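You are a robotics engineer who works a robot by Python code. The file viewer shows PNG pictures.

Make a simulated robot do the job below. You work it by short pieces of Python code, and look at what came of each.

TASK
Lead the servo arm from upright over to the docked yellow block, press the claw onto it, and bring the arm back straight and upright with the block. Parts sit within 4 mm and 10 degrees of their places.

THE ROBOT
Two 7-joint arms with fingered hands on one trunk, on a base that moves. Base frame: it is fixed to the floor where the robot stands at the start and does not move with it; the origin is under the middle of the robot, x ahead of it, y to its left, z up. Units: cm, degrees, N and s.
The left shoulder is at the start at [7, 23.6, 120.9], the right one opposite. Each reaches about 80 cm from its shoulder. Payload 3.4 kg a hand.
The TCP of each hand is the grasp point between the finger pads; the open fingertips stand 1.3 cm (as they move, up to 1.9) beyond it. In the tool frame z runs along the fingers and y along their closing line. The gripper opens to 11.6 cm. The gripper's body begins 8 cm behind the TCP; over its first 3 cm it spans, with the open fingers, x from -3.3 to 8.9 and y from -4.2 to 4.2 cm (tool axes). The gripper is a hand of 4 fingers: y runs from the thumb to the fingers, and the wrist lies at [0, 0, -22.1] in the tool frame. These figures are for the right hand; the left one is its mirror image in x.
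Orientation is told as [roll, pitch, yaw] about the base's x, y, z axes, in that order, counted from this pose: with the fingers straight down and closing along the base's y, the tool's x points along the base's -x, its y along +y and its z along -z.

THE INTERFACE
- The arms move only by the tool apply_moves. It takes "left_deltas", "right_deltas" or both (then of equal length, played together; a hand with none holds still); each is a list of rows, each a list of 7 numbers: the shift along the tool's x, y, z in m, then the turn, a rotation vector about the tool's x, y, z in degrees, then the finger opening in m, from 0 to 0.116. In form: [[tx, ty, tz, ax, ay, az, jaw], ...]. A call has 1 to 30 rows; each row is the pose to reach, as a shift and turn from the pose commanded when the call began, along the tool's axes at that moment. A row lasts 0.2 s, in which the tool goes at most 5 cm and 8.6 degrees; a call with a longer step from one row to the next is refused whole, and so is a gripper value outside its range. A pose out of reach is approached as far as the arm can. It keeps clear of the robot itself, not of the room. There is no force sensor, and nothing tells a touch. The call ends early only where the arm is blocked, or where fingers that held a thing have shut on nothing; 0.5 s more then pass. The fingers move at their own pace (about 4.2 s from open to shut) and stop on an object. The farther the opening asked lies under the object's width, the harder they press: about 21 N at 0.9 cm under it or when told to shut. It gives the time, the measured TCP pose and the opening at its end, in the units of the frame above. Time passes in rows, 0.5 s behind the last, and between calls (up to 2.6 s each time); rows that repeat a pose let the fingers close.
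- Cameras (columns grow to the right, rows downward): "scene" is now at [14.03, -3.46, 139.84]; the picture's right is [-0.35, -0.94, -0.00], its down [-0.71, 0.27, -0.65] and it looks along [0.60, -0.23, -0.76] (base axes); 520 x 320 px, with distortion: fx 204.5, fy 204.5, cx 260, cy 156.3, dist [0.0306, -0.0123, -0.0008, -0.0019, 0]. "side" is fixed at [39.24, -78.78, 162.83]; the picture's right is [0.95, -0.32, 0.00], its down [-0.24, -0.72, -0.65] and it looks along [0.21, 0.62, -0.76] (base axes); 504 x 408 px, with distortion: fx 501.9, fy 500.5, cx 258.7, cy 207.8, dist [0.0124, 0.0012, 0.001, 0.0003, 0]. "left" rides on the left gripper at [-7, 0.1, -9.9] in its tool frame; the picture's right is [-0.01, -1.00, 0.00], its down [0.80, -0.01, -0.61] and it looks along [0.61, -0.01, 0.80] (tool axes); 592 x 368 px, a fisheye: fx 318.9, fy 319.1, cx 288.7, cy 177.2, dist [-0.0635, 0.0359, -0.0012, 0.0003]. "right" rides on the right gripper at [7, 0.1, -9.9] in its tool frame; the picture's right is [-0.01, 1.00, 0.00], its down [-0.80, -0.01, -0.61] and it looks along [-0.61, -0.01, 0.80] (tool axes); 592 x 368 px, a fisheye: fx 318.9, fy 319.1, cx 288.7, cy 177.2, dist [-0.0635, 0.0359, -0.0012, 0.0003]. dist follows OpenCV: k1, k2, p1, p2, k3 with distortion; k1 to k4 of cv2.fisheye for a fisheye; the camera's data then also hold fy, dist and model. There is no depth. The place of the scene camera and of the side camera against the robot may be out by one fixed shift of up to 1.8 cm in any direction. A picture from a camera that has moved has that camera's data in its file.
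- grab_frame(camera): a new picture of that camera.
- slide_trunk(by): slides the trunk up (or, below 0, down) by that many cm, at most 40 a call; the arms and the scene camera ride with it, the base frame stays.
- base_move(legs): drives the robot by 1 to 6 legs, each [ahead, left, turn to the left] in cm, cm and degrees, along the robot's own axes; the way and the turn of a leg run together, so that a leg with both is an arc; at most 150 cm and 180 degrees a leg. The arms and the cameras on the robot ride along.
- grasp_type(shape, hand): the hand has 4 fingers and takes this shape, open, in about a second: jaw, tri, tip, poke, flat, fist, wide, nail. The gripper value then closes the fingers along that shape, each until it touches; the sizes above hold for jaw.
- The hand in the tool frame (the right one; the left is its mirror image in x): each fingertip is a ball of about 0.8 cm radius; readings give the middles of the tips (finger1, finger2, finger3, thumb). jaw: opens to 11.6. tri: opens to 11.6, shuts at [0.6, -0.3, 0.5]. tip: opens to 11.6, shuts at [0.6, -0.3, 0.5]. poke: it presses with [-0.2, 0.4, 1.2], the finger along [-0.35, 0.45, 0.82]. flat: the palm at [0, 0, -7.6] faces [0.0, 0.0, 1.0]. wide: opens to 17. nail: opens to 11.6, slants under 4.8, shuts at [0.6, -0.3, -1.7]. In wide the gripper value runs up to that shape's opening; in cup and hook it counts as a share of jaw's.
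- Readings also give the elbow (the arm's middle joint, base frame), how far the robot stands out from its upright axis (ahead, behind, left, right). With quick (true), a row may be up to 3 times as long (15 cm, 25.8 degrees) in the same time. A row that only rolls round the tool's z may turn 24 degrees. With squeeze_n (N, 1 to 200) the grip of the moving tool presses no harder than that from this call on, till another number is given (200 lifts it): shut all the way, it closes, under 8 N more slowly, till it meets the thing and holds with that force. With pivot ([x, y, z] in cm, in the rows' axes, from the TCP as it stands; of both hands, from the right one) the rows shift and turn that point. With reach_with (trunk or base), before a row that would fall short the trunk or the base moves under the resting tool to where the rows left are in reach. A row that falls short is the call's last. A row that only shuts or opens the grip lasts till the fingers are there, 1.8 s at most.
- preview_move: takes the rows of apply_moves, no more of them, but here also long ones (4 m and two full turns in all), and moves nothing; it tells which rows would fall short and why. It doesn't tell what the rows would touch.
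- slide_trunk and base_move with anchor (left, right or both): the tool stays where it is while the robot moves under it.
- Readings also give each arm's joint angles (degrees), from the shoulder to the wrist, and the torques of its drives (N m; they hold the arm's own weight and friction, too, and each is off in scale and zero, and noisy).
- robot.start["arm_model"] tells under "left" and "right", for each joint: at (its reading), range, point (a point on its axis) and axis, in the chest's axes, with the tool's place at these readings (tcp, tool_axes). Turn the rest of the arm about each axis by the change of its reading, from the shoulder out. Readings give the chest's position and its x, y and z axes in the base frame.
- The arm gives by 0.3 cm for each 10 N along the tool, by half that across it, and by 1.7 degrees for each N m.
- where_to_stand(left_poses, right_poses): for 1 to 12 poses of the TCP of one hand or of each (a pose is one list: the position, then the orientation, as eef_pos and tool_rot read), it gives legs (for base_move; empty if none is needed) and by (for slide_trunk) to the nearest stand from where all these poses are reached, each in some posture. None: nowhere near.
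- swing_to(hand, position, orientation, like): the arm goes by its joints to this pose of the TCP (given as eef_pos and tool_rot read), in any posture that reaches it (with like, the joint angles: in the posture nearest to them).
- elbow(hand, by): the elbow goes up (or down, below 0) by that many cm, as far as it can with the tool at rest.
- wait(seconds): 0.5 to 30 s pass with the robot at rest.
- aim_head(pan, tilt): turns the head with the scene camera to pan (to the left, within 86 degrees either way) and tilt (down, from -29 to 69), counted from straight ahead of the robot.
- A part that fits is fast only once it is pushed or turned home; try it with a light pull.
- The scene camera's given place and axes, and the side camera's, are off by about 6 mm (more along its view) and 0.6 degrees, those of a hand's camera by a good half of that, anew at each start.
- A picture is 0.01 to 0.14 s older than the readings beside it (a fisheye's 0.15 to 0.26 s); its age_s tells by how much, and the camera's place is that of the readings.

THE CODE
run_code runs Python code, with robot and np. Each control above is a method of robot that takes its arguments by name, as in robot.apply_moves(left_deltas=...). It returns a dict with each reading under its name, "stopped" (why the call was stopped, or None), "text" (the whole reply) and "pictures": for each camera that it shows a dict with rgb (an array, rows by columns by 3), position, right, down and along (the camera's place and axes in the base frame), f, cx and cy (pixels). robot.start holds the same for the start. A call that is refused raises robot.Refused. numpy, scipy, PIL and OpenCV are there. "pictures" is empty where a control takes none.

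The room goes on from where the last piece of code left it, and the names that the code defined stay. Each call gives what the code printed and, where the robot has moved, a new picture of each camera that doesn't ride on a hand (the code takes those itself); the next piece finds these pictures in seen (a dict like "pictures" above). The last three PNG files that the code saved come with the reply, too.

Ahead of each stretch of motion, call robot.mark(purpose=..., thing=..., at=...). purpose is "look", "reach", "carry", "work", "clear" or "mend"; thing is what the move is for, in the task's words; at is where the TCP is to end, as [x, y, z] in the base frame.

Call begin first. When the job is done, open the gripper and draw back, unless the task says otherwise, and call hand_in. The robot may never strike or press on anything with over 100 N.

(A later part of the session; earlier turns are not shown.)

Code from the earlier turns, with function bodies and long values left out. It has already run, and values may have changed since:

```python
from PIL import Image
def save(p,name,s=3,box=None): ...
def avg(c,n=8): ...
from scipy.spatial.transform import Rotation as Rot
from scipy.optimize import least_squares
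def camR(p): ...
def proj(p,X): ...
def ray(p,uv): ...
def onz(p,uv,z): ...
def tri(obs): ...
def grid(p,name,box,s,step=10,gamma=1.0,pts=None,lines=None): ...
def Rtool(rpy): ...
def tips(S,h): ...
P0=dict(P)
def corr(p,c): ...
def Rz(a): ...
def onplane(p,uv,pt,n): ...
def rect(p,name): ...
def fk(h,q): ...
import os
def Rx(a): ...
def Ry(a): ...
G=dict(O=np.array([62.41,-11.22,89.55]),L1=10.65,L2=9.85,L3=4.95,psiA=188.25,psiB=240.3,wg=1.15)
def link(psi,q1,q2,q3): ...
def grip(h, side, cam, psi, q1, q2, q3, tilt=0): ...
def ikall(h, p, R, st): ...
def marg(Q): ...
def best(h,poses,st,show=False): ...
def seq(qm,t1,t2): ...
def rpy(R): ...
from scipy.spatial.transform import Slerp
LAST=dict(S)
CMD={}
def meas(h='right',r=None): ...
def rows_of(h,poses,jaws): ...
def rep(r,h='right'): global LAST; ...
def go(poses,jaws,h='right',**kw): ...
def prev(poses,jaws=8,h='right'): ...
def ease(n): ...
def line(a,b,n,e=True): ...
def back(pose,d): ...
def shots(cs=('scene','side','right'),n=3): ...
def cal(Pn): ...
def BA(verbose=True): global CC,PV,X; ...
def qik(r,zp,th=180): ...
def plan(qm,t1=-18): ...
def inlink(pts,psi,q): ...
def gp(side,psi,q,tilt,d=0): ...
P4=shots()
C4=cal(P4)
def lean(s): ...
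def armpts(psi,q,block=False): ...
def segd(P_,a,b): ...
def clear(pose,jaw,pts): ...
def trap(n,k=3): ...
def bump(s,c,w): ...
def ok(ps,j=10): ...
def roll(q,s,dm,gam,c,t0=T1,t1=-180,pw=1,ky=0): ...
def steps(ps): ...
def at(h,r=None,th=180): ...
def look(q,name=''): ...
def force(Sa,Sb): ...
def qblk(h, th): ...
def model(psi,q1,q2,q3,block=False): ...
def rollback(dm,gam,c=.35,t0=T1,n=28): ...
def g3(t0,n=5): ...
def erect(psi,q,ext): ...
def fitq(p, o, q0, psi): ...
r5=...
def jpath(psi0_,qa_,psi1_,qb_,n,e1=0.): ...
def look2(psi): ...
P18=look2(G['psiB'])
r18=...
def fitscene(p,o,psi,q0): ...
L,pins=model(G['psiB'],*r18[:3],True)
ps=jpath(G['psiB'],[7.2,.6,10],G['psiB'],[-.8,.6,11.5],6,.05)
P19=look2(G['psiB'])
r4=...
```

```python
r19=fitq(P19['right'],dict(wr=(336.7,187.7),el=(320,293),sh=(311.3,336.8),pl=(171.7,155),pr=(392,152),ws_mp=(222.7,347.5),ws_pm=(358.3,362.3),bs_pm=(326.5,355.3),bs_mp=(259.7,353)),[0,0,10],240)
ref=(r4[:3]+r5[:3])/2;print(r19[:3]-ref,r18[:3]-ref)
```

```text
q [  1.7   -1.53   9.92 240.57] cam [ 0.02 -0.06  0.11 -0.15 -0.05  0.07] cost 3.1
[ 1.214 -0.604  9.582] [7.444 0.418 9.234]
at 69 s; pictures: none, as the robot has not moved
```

```python
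ps=jpath(G['psiB'],[-.8,.6,11.5],G['psiB'],[-1.95,.6,12.3],2,.05)
robot.mark(purpose='work',thing='servo arm',at=ps[-1][0].tolist())
go(ps,4.0);S20=dict(LAST);P20=look2(G['psiB'])
```

```text
t 70.0 stopped None pos [ 62.13 -11.77 111.42] err(tool) [-0.056  0.086 -0.324] roterr [ 0.02 -0.05  0.06] w 4.67
  q [17.6, 31.4, -13.7, 96.4, 102.5, -49.1, 26.4] tau [7.3, 3.21, 2.87, 5.62, 0.43, 0.65, 0.03] elbow [21.92, -37.35, 108.07] chest [5.25, -0.09, 129.84]
  tips [[1.96, 3.2, 0.46], [-1.89, 3.2, 0.38], [-1.83, -3.09, 0.44], [1.82, -3.01, 0.41]]
at 70 s; pictures: scene, side, b.png, a.png
```

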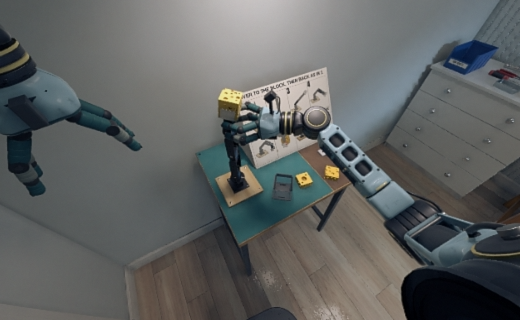

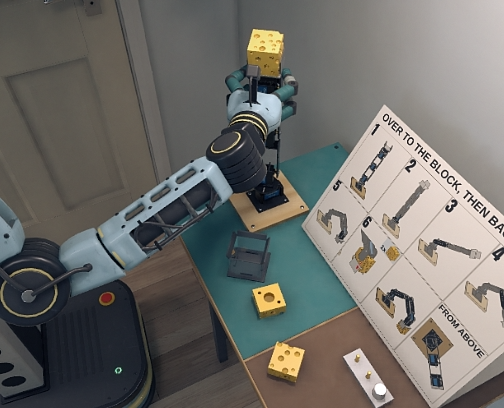

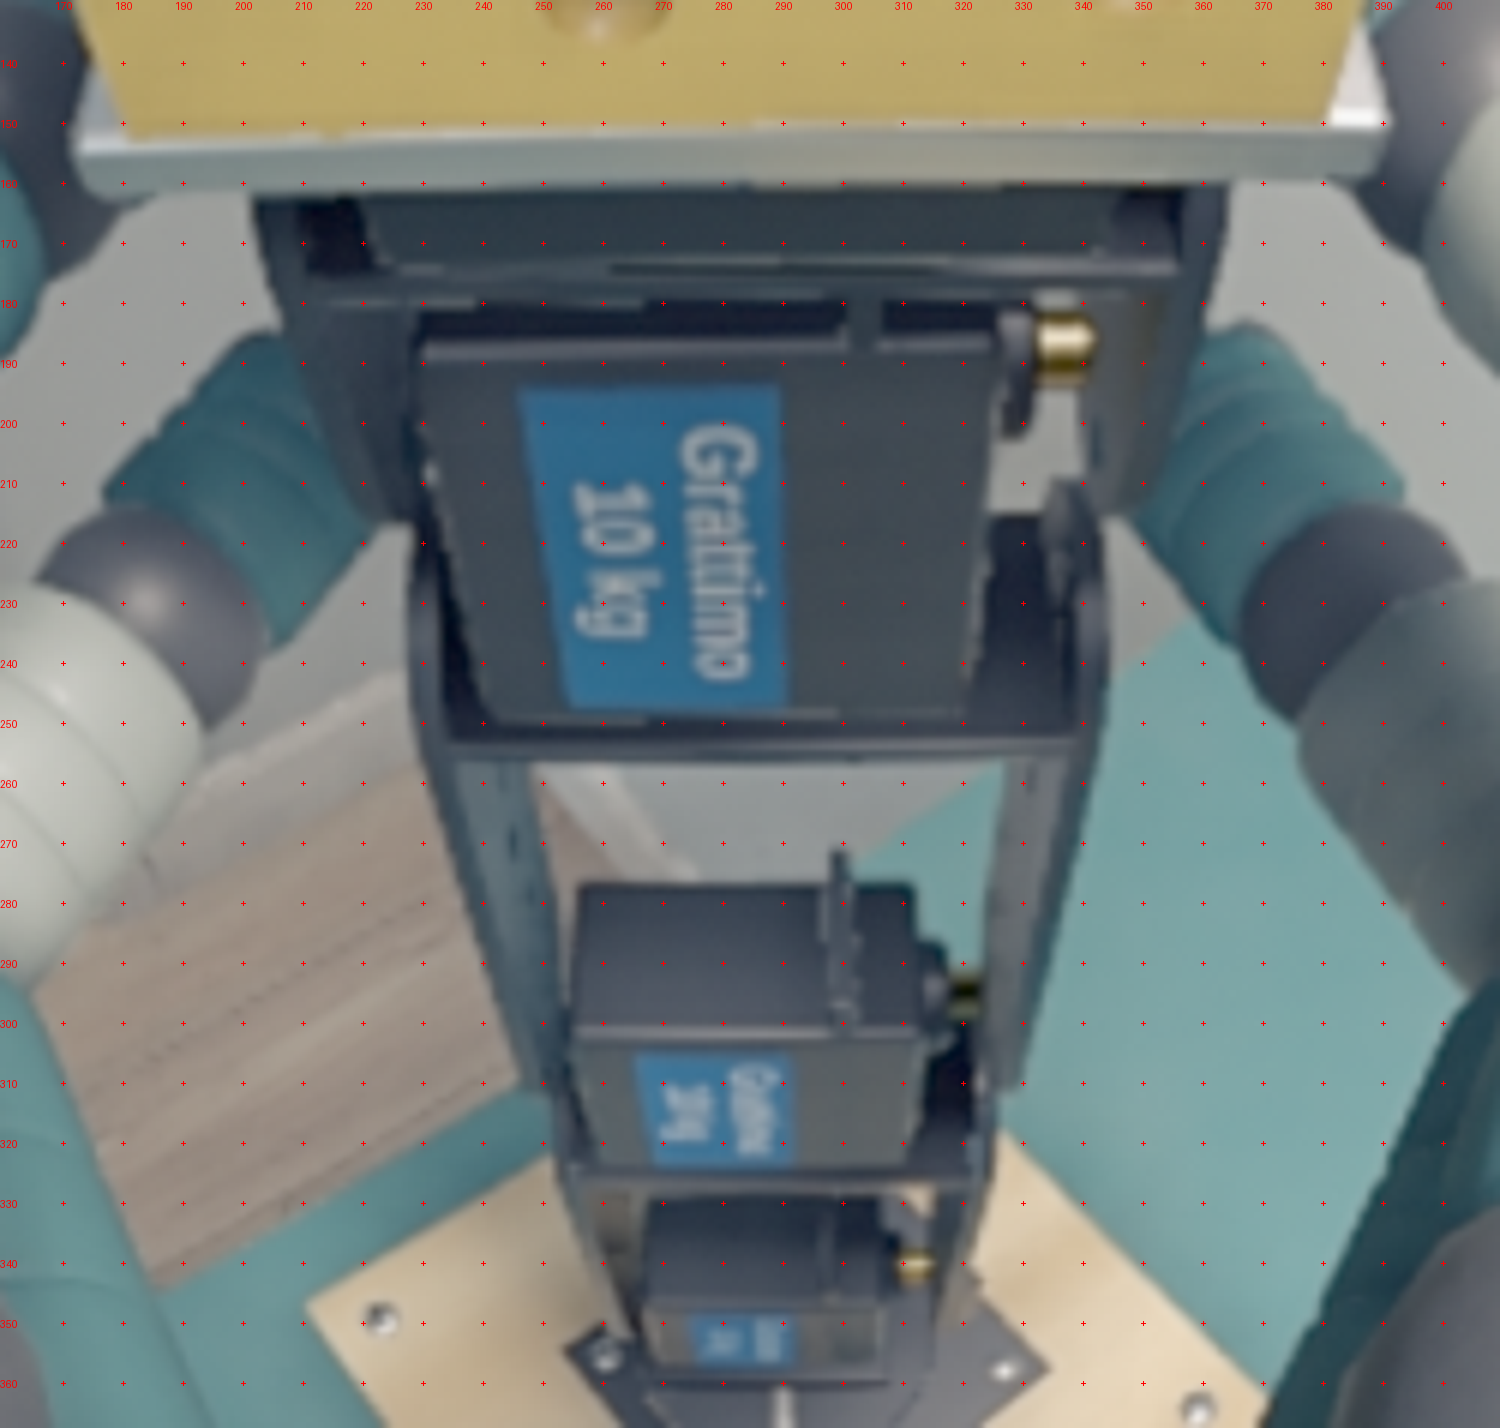

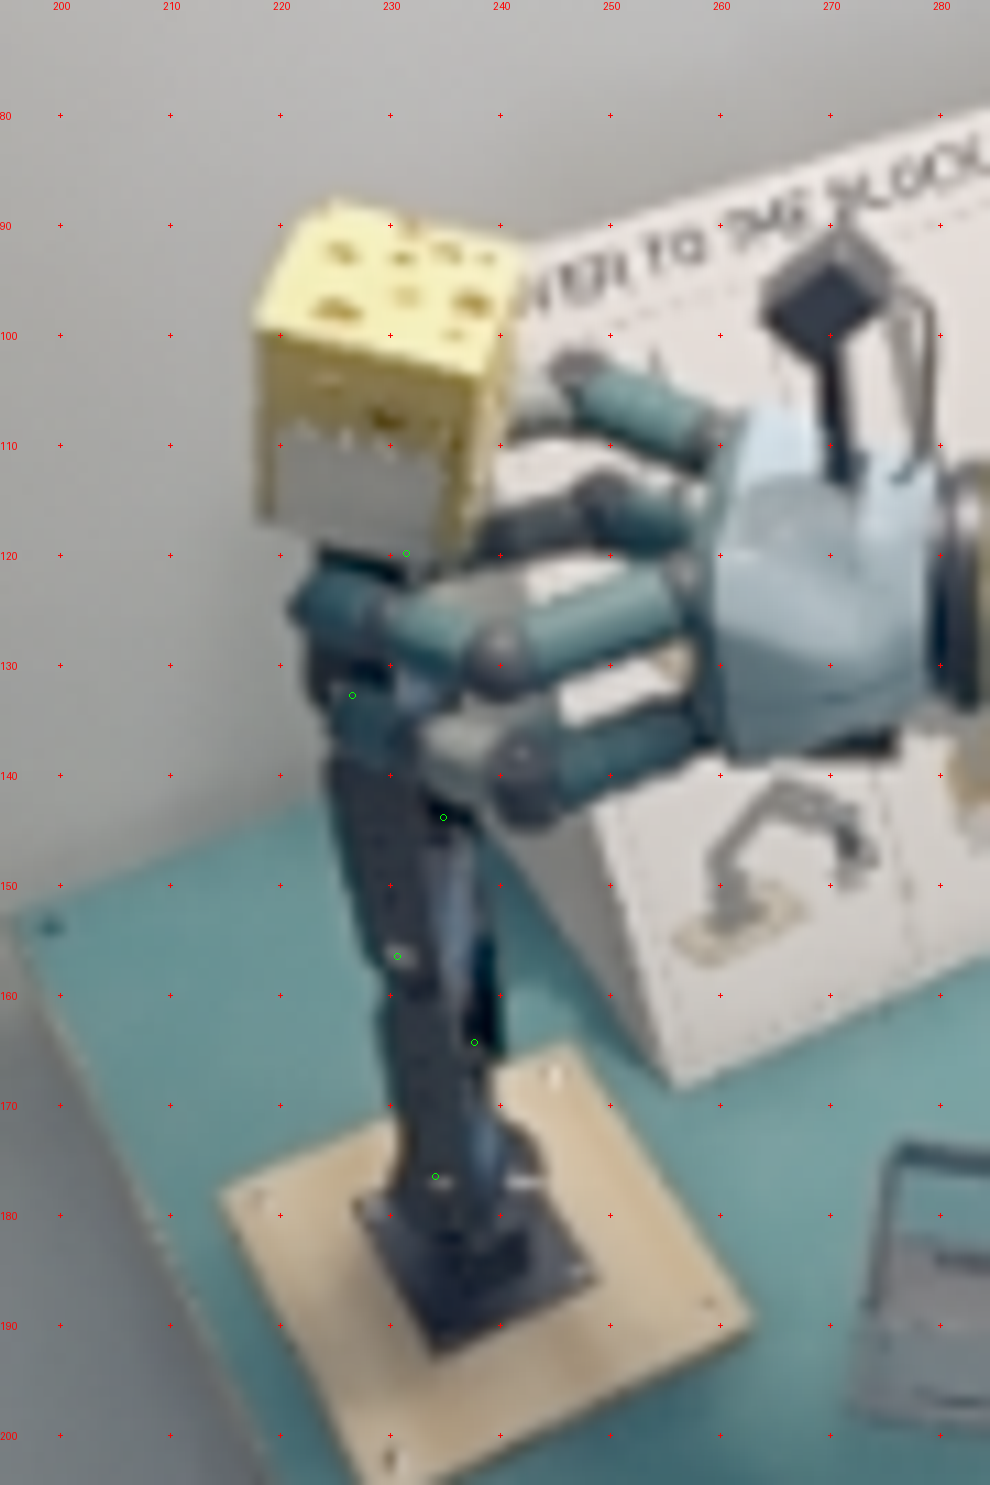

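```python
r20=fitq(P20['right'],dict(wr=(336.7,187.7),el=(320.2,295.2),sh=(311.7,340.3),pl=(171.3,154.2),pr=(391.7,150.7),ws_mp=(222.8,349.3),ws_pm=(359,364),bs_pm=(327,357.5),bs_mp=(260.2,355.2)),[0,0,10],240);print(r20[:3]-ref)
c0=CMD['right']
p1=jpath(G['psiB'],[-1.95,.6,12.3],G['psiB'],[-.3,0,10],3,.05)
CMD['right']=p1[-1];p2=jpath(G['psiB'],[-.3,0,10],187.0,[-.3,0,-.1],14,.05);CMD['right']=c0
ps=p1+p2;print(steps(ps),ok(ps+[back(ps[-1],d) for d in(2,4,6,8)],4))
```

```text
q [  0.32  -1.52  10.58 240.79] cam [-0.22 -0.15 -0.01 -0.11  0.05  0.06] cost 5.2
[-0.161 -0.598 10.244]
(np.float64(0.22076348565640067), np.float64(5.749718337217247)) OK
at 70 s; pictures: scene, side
```

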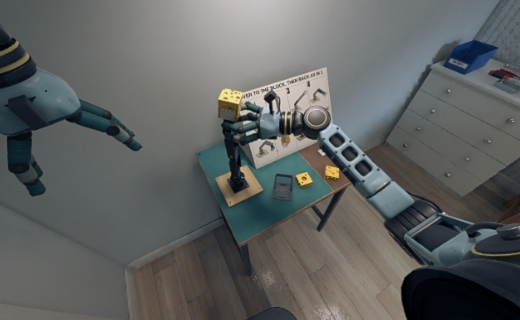

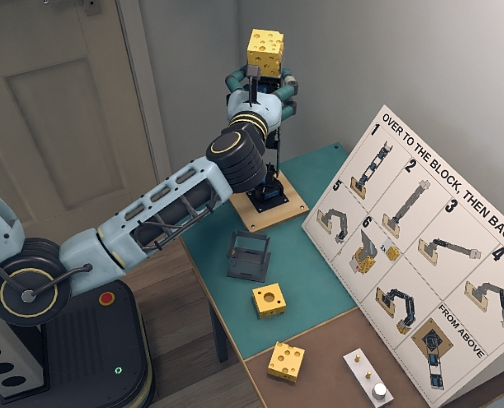

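```python
robot.mark(purpose='work',thing='servo arm with the yellow block',at=ps[-1][0].tolist())
go(ps,4.0);S21=dict(LAST);P21=look2(G['psiA'])
def sidecmp(Pn,name):
    box=(232,10,304,215);ims=[]
    for p in (P0['side'],Pn['side']):
        grid(corr(p,CC['side']),'t.png',box,8,gamma=.6);ims.append(np.array(Image.open('t.png')))
    os.remove('t.png');Image.fromarray(np.hstack(ims)).save(name)
sidecmp(P21,'c.png')
```

```text
t 74.0 stopped None pos [ 62.17 -11.38 111.5 ] err(tool) [0.004 0.045 0.245] roterr [ 0.38  0.4  -0.15] w 4.67
  q [2.1, -1.5, -17.8, 123.6, -12.8, -53.8, 99.9] tau [3.99, -2.03, 0.6, 6.44, -0.29, 0.13, 0.04] elbow [15.69, -22.32, 102.68] chest [5.43, 0.07, 129.71]
  tips [[1.96, 3.2, 0.46], [-1.91, 3.21, 0.63], [-1.93, -3.0, 0.48], [1.86, -3.0, 0.4]]
at 74 s; pictures: scene, side, b.png, a.png, c.png
```

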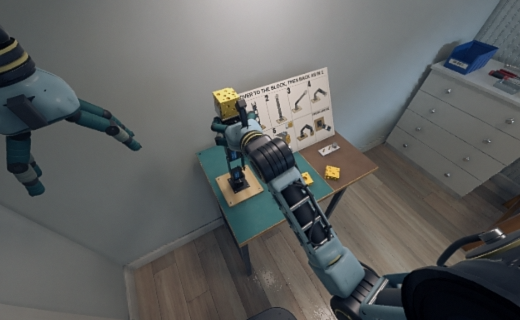

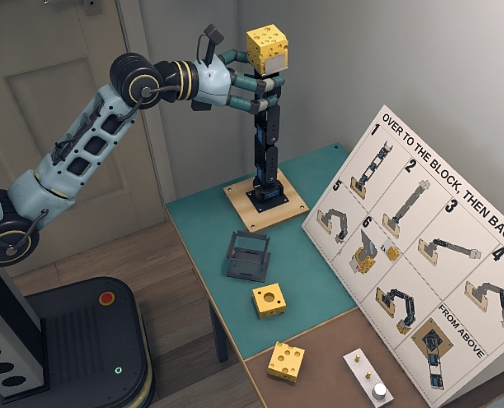

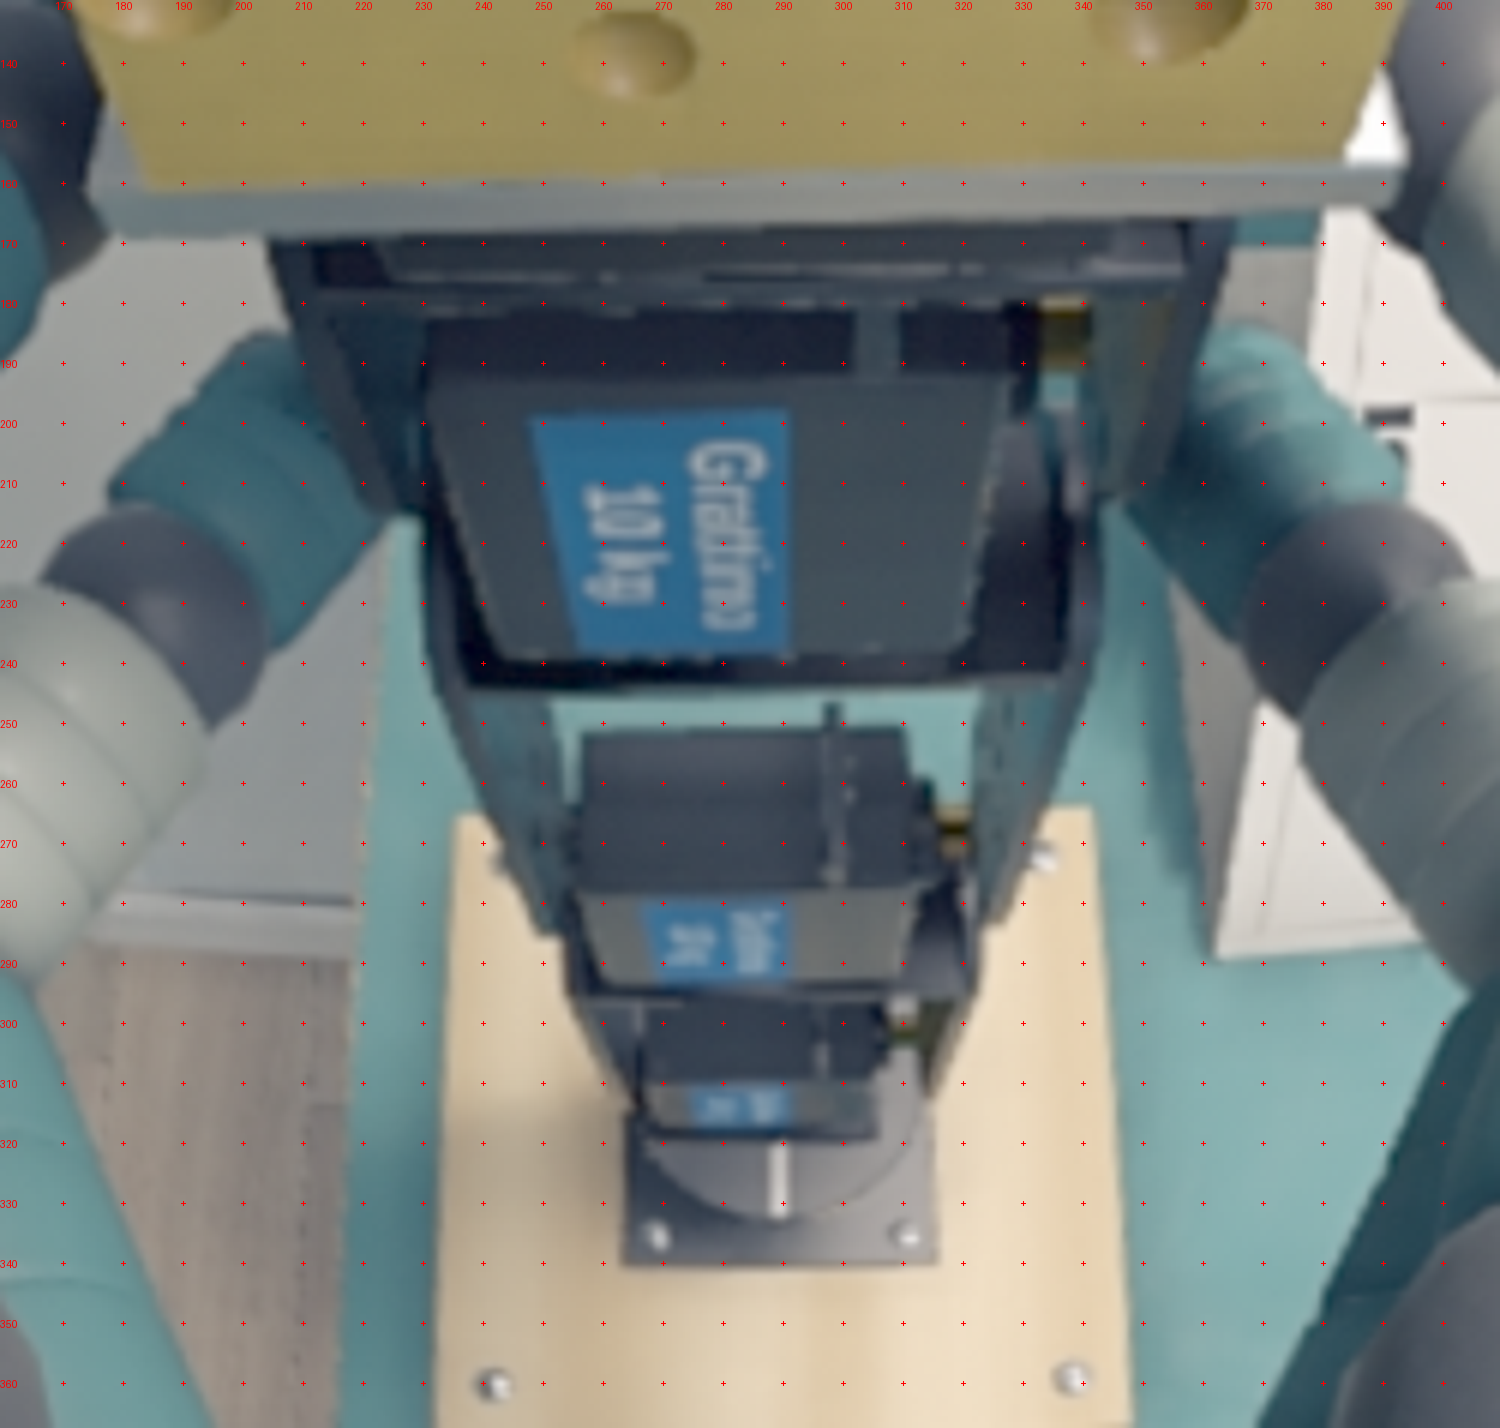

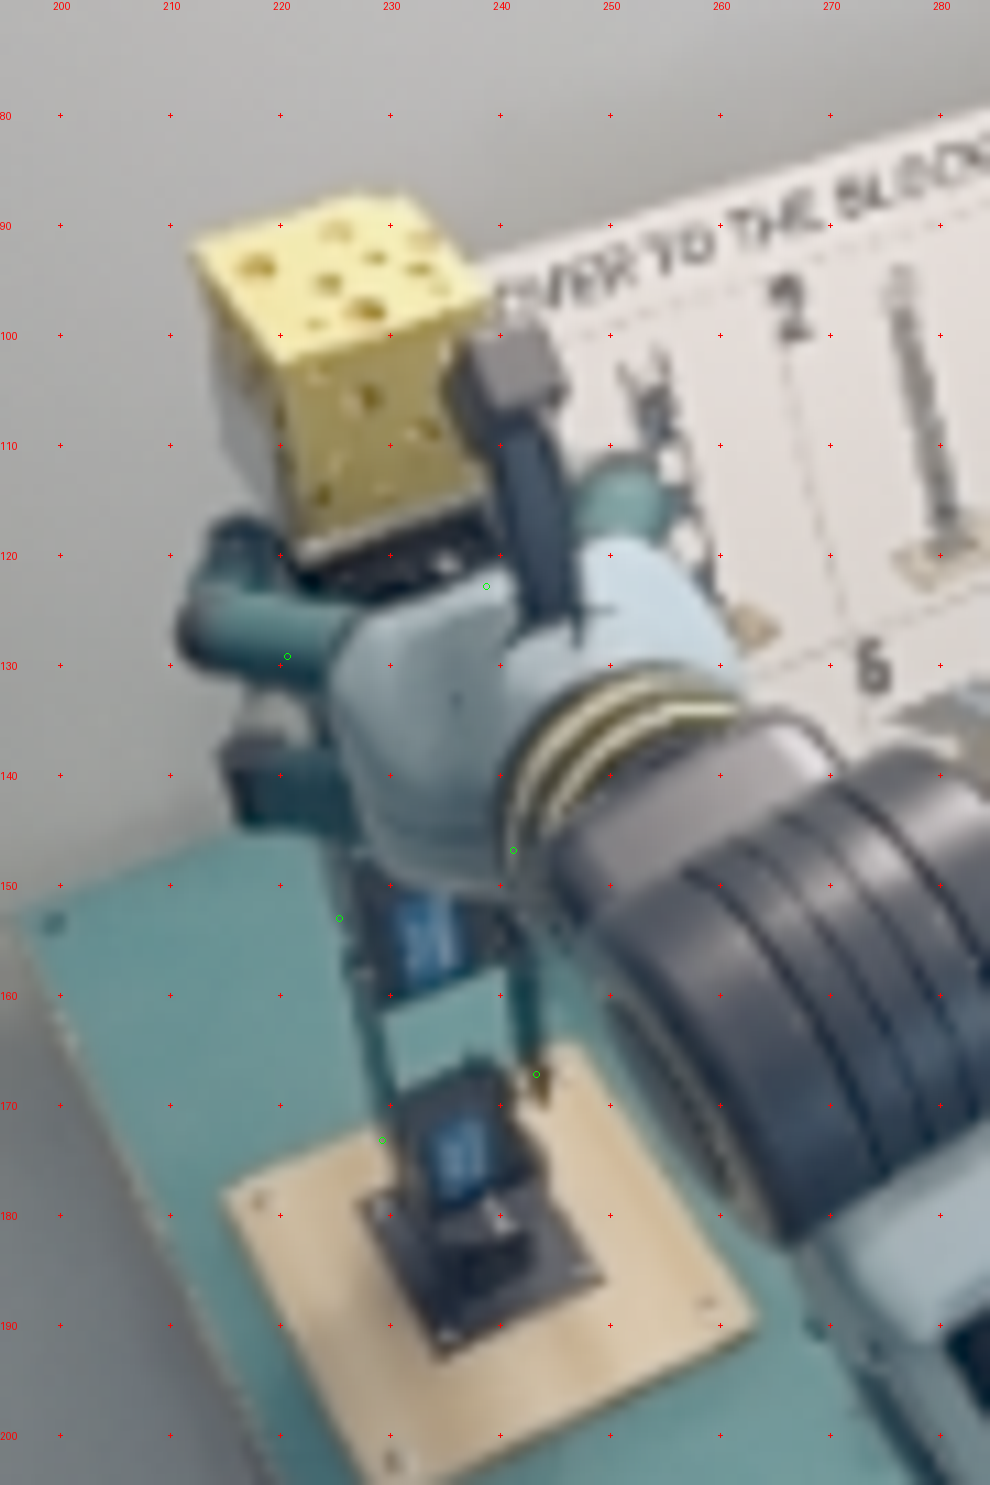

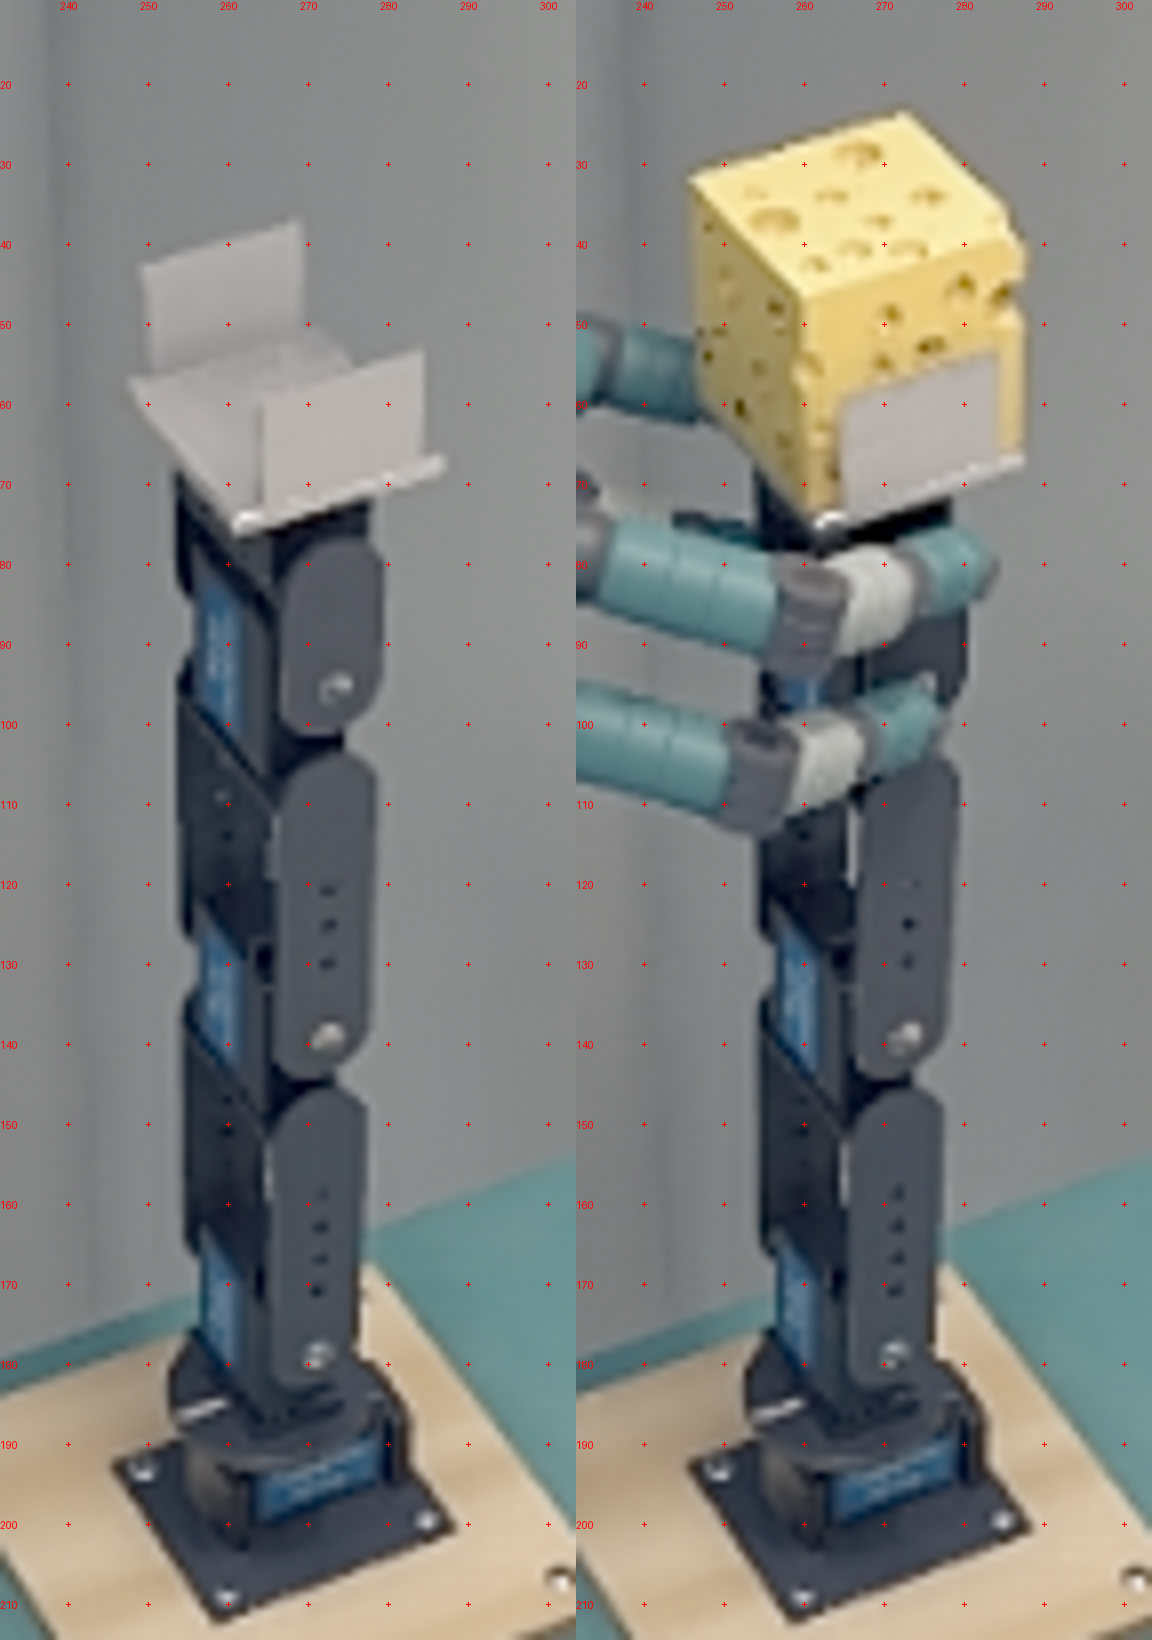

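```python
r21=fitq(P21['right'],dict(wr=(337,184.8),el=(318.4,267.8),sh=(310,301.8),pl=(173.5,161.7),pr=(394.7,156.3),ws_mp=(241.8,360.2),ws_mm=(338.3,359),ws_pm=(333,272.3),bs_mm=(310.5,335),bs_mp=(269,335.3)),[0,0,0],188);print(r21-r4)
p0,R0=CMD['right'];pe=np.array([48.5,-18,104.]);Re=Rz(4)@Ry(-5)@R0;pc=p0+np.array([-10,-1.3,0])
sl=Slerp([0,1],Rot.from_matrix([R0,Re]))
ps=[((1-s)**2*p0+2*s*(1-s)*pc+s*s*pe,sl(min(s*s,1)).as_matrix()) for s in ease(10)];jw=np.minimum(8+.5*np.arange(1,11),11.6)
pts=armpts(G['psiA'],[0,0,0],True);res=ok(ps);print(res,steps(ps),[float(clear(p,j-.4,pts)[0]) for p,j in zip(ps,jw)])
if res=='OK' and np.abs(r21-r4).max()<2.5:
    robot.mark(purpose='clear',thing='servo arm',at=pe.tolist())
    go([CMD['right']]+ps,np.r_[8,jw]);P22=shots();sidecmp(P22,'c.png')
    d=np.abs(P22['side']['rgb']-P0['side']['rgb']).max(2);Image.fromarray(np.clip(d*4,0,255).astype(np.uint8)).resize((1008,816)).save('a.png')
    save(P22['right'],'b.png',2)
```

```text
q [  0.04  -1.22   2.13 188.85] cam [-0.11  0.08  0.11  0.1  -0.11  0.1 ] cost 3.3
[-0.378 -0.355  1.973  0.752]
OK (np.float64(2.5007888305084656), np.float64(1.2468667933586086)) [1.3, 1.6, 2.4, 3.9, 6.0, 8.1, 9.7, 10.9, 11.7, 11.9]
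t 77.6 stopped None pos [ 48.51 -18.14 103.9 ] err(tool) [-0.103  0.138  0.005] roterr [ 0.09 -0.05 -0.04] w 11.59
  q [-38.3, 15.9, -7.5, 138.5, -8.5, -21.3, 105.8] tau [-0.84, 0.6, 0.9, 6.72, -0.16, 0.83, -0.04] elbow [-2.12, -30.78, 107.47] chest [5.24, -0.05, 129.82]
  tips [[1.91, 6.65, 0.46], [-1.92, 6.61, 0.51], [-1.88, -6.66, 0.48], [1.79, -6.59, 0.47]]
at 78 s; pictures: scene, side, c.png, a.png, b.png
```

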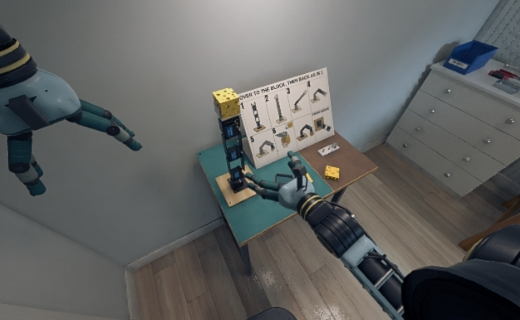

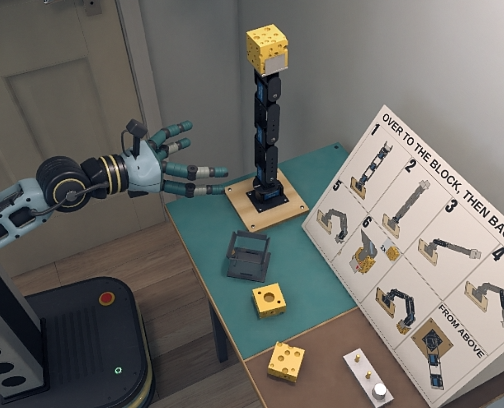

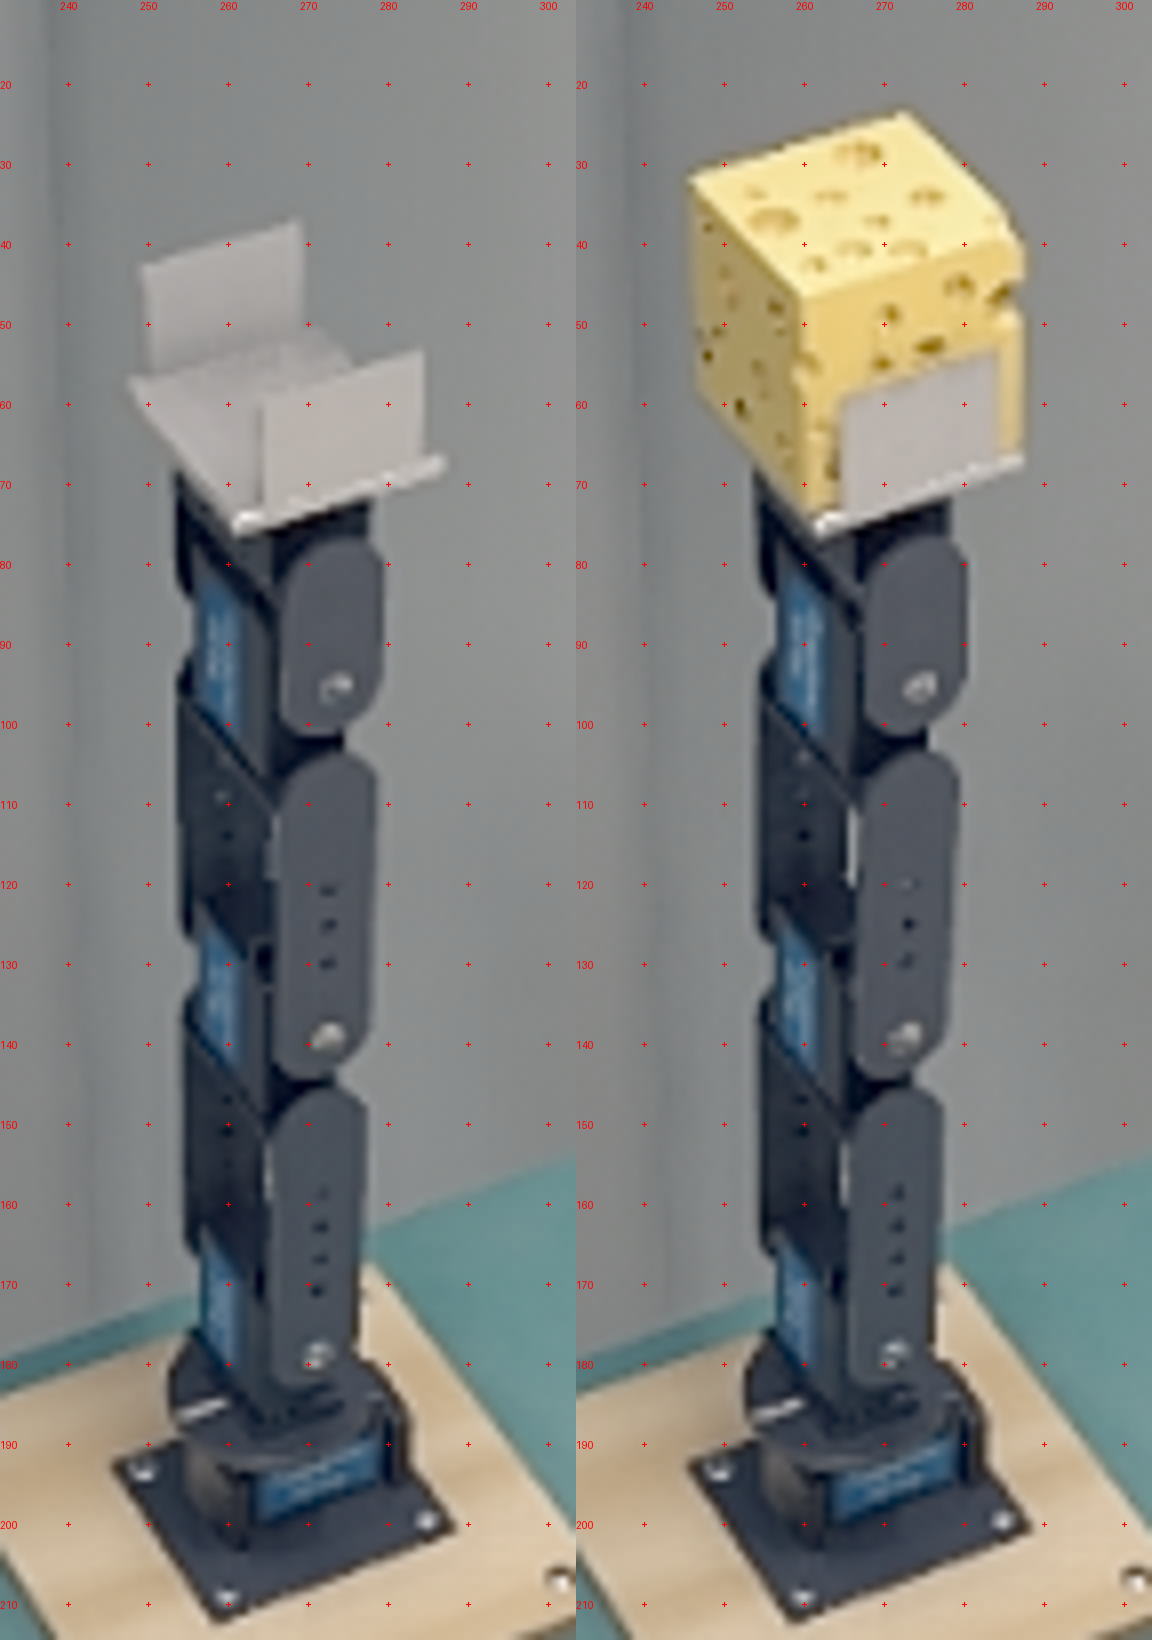

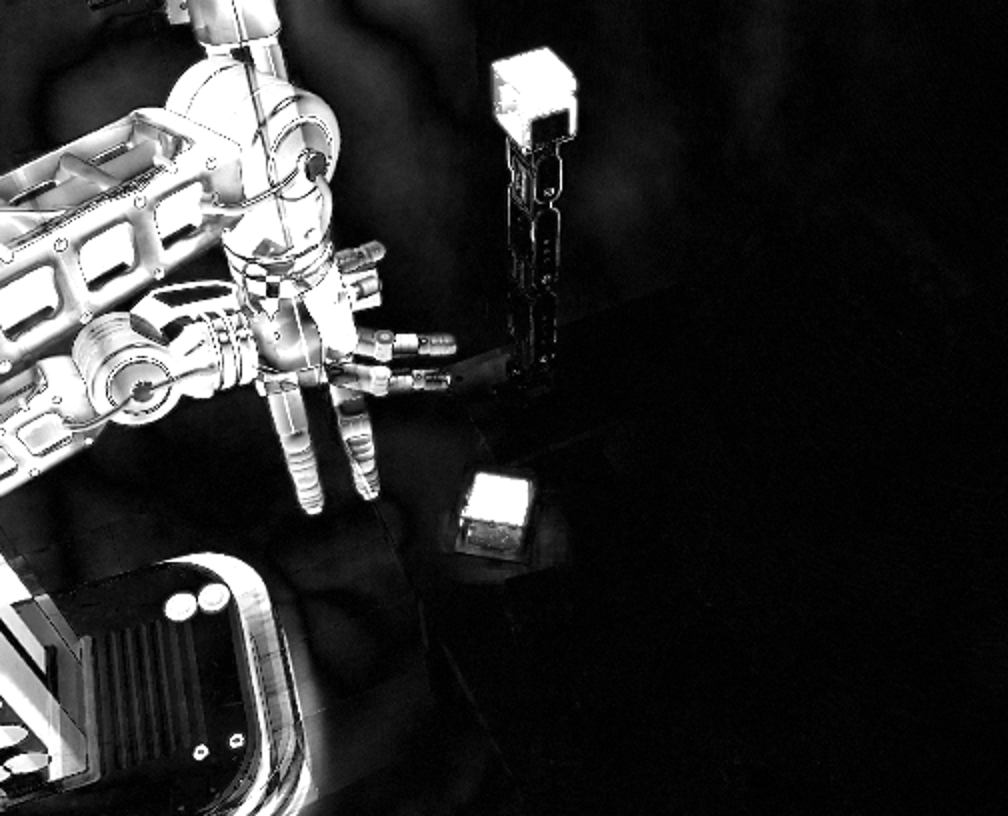

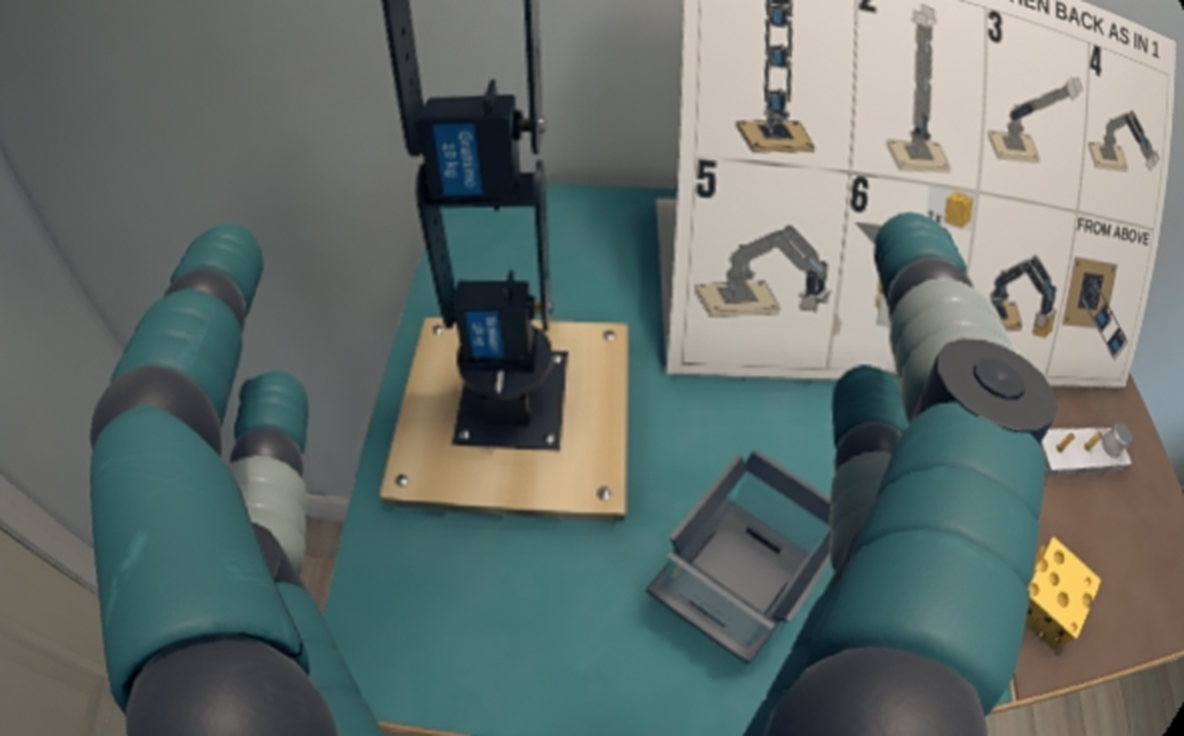

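Request:
hand_in()

```text
Handed in.
```

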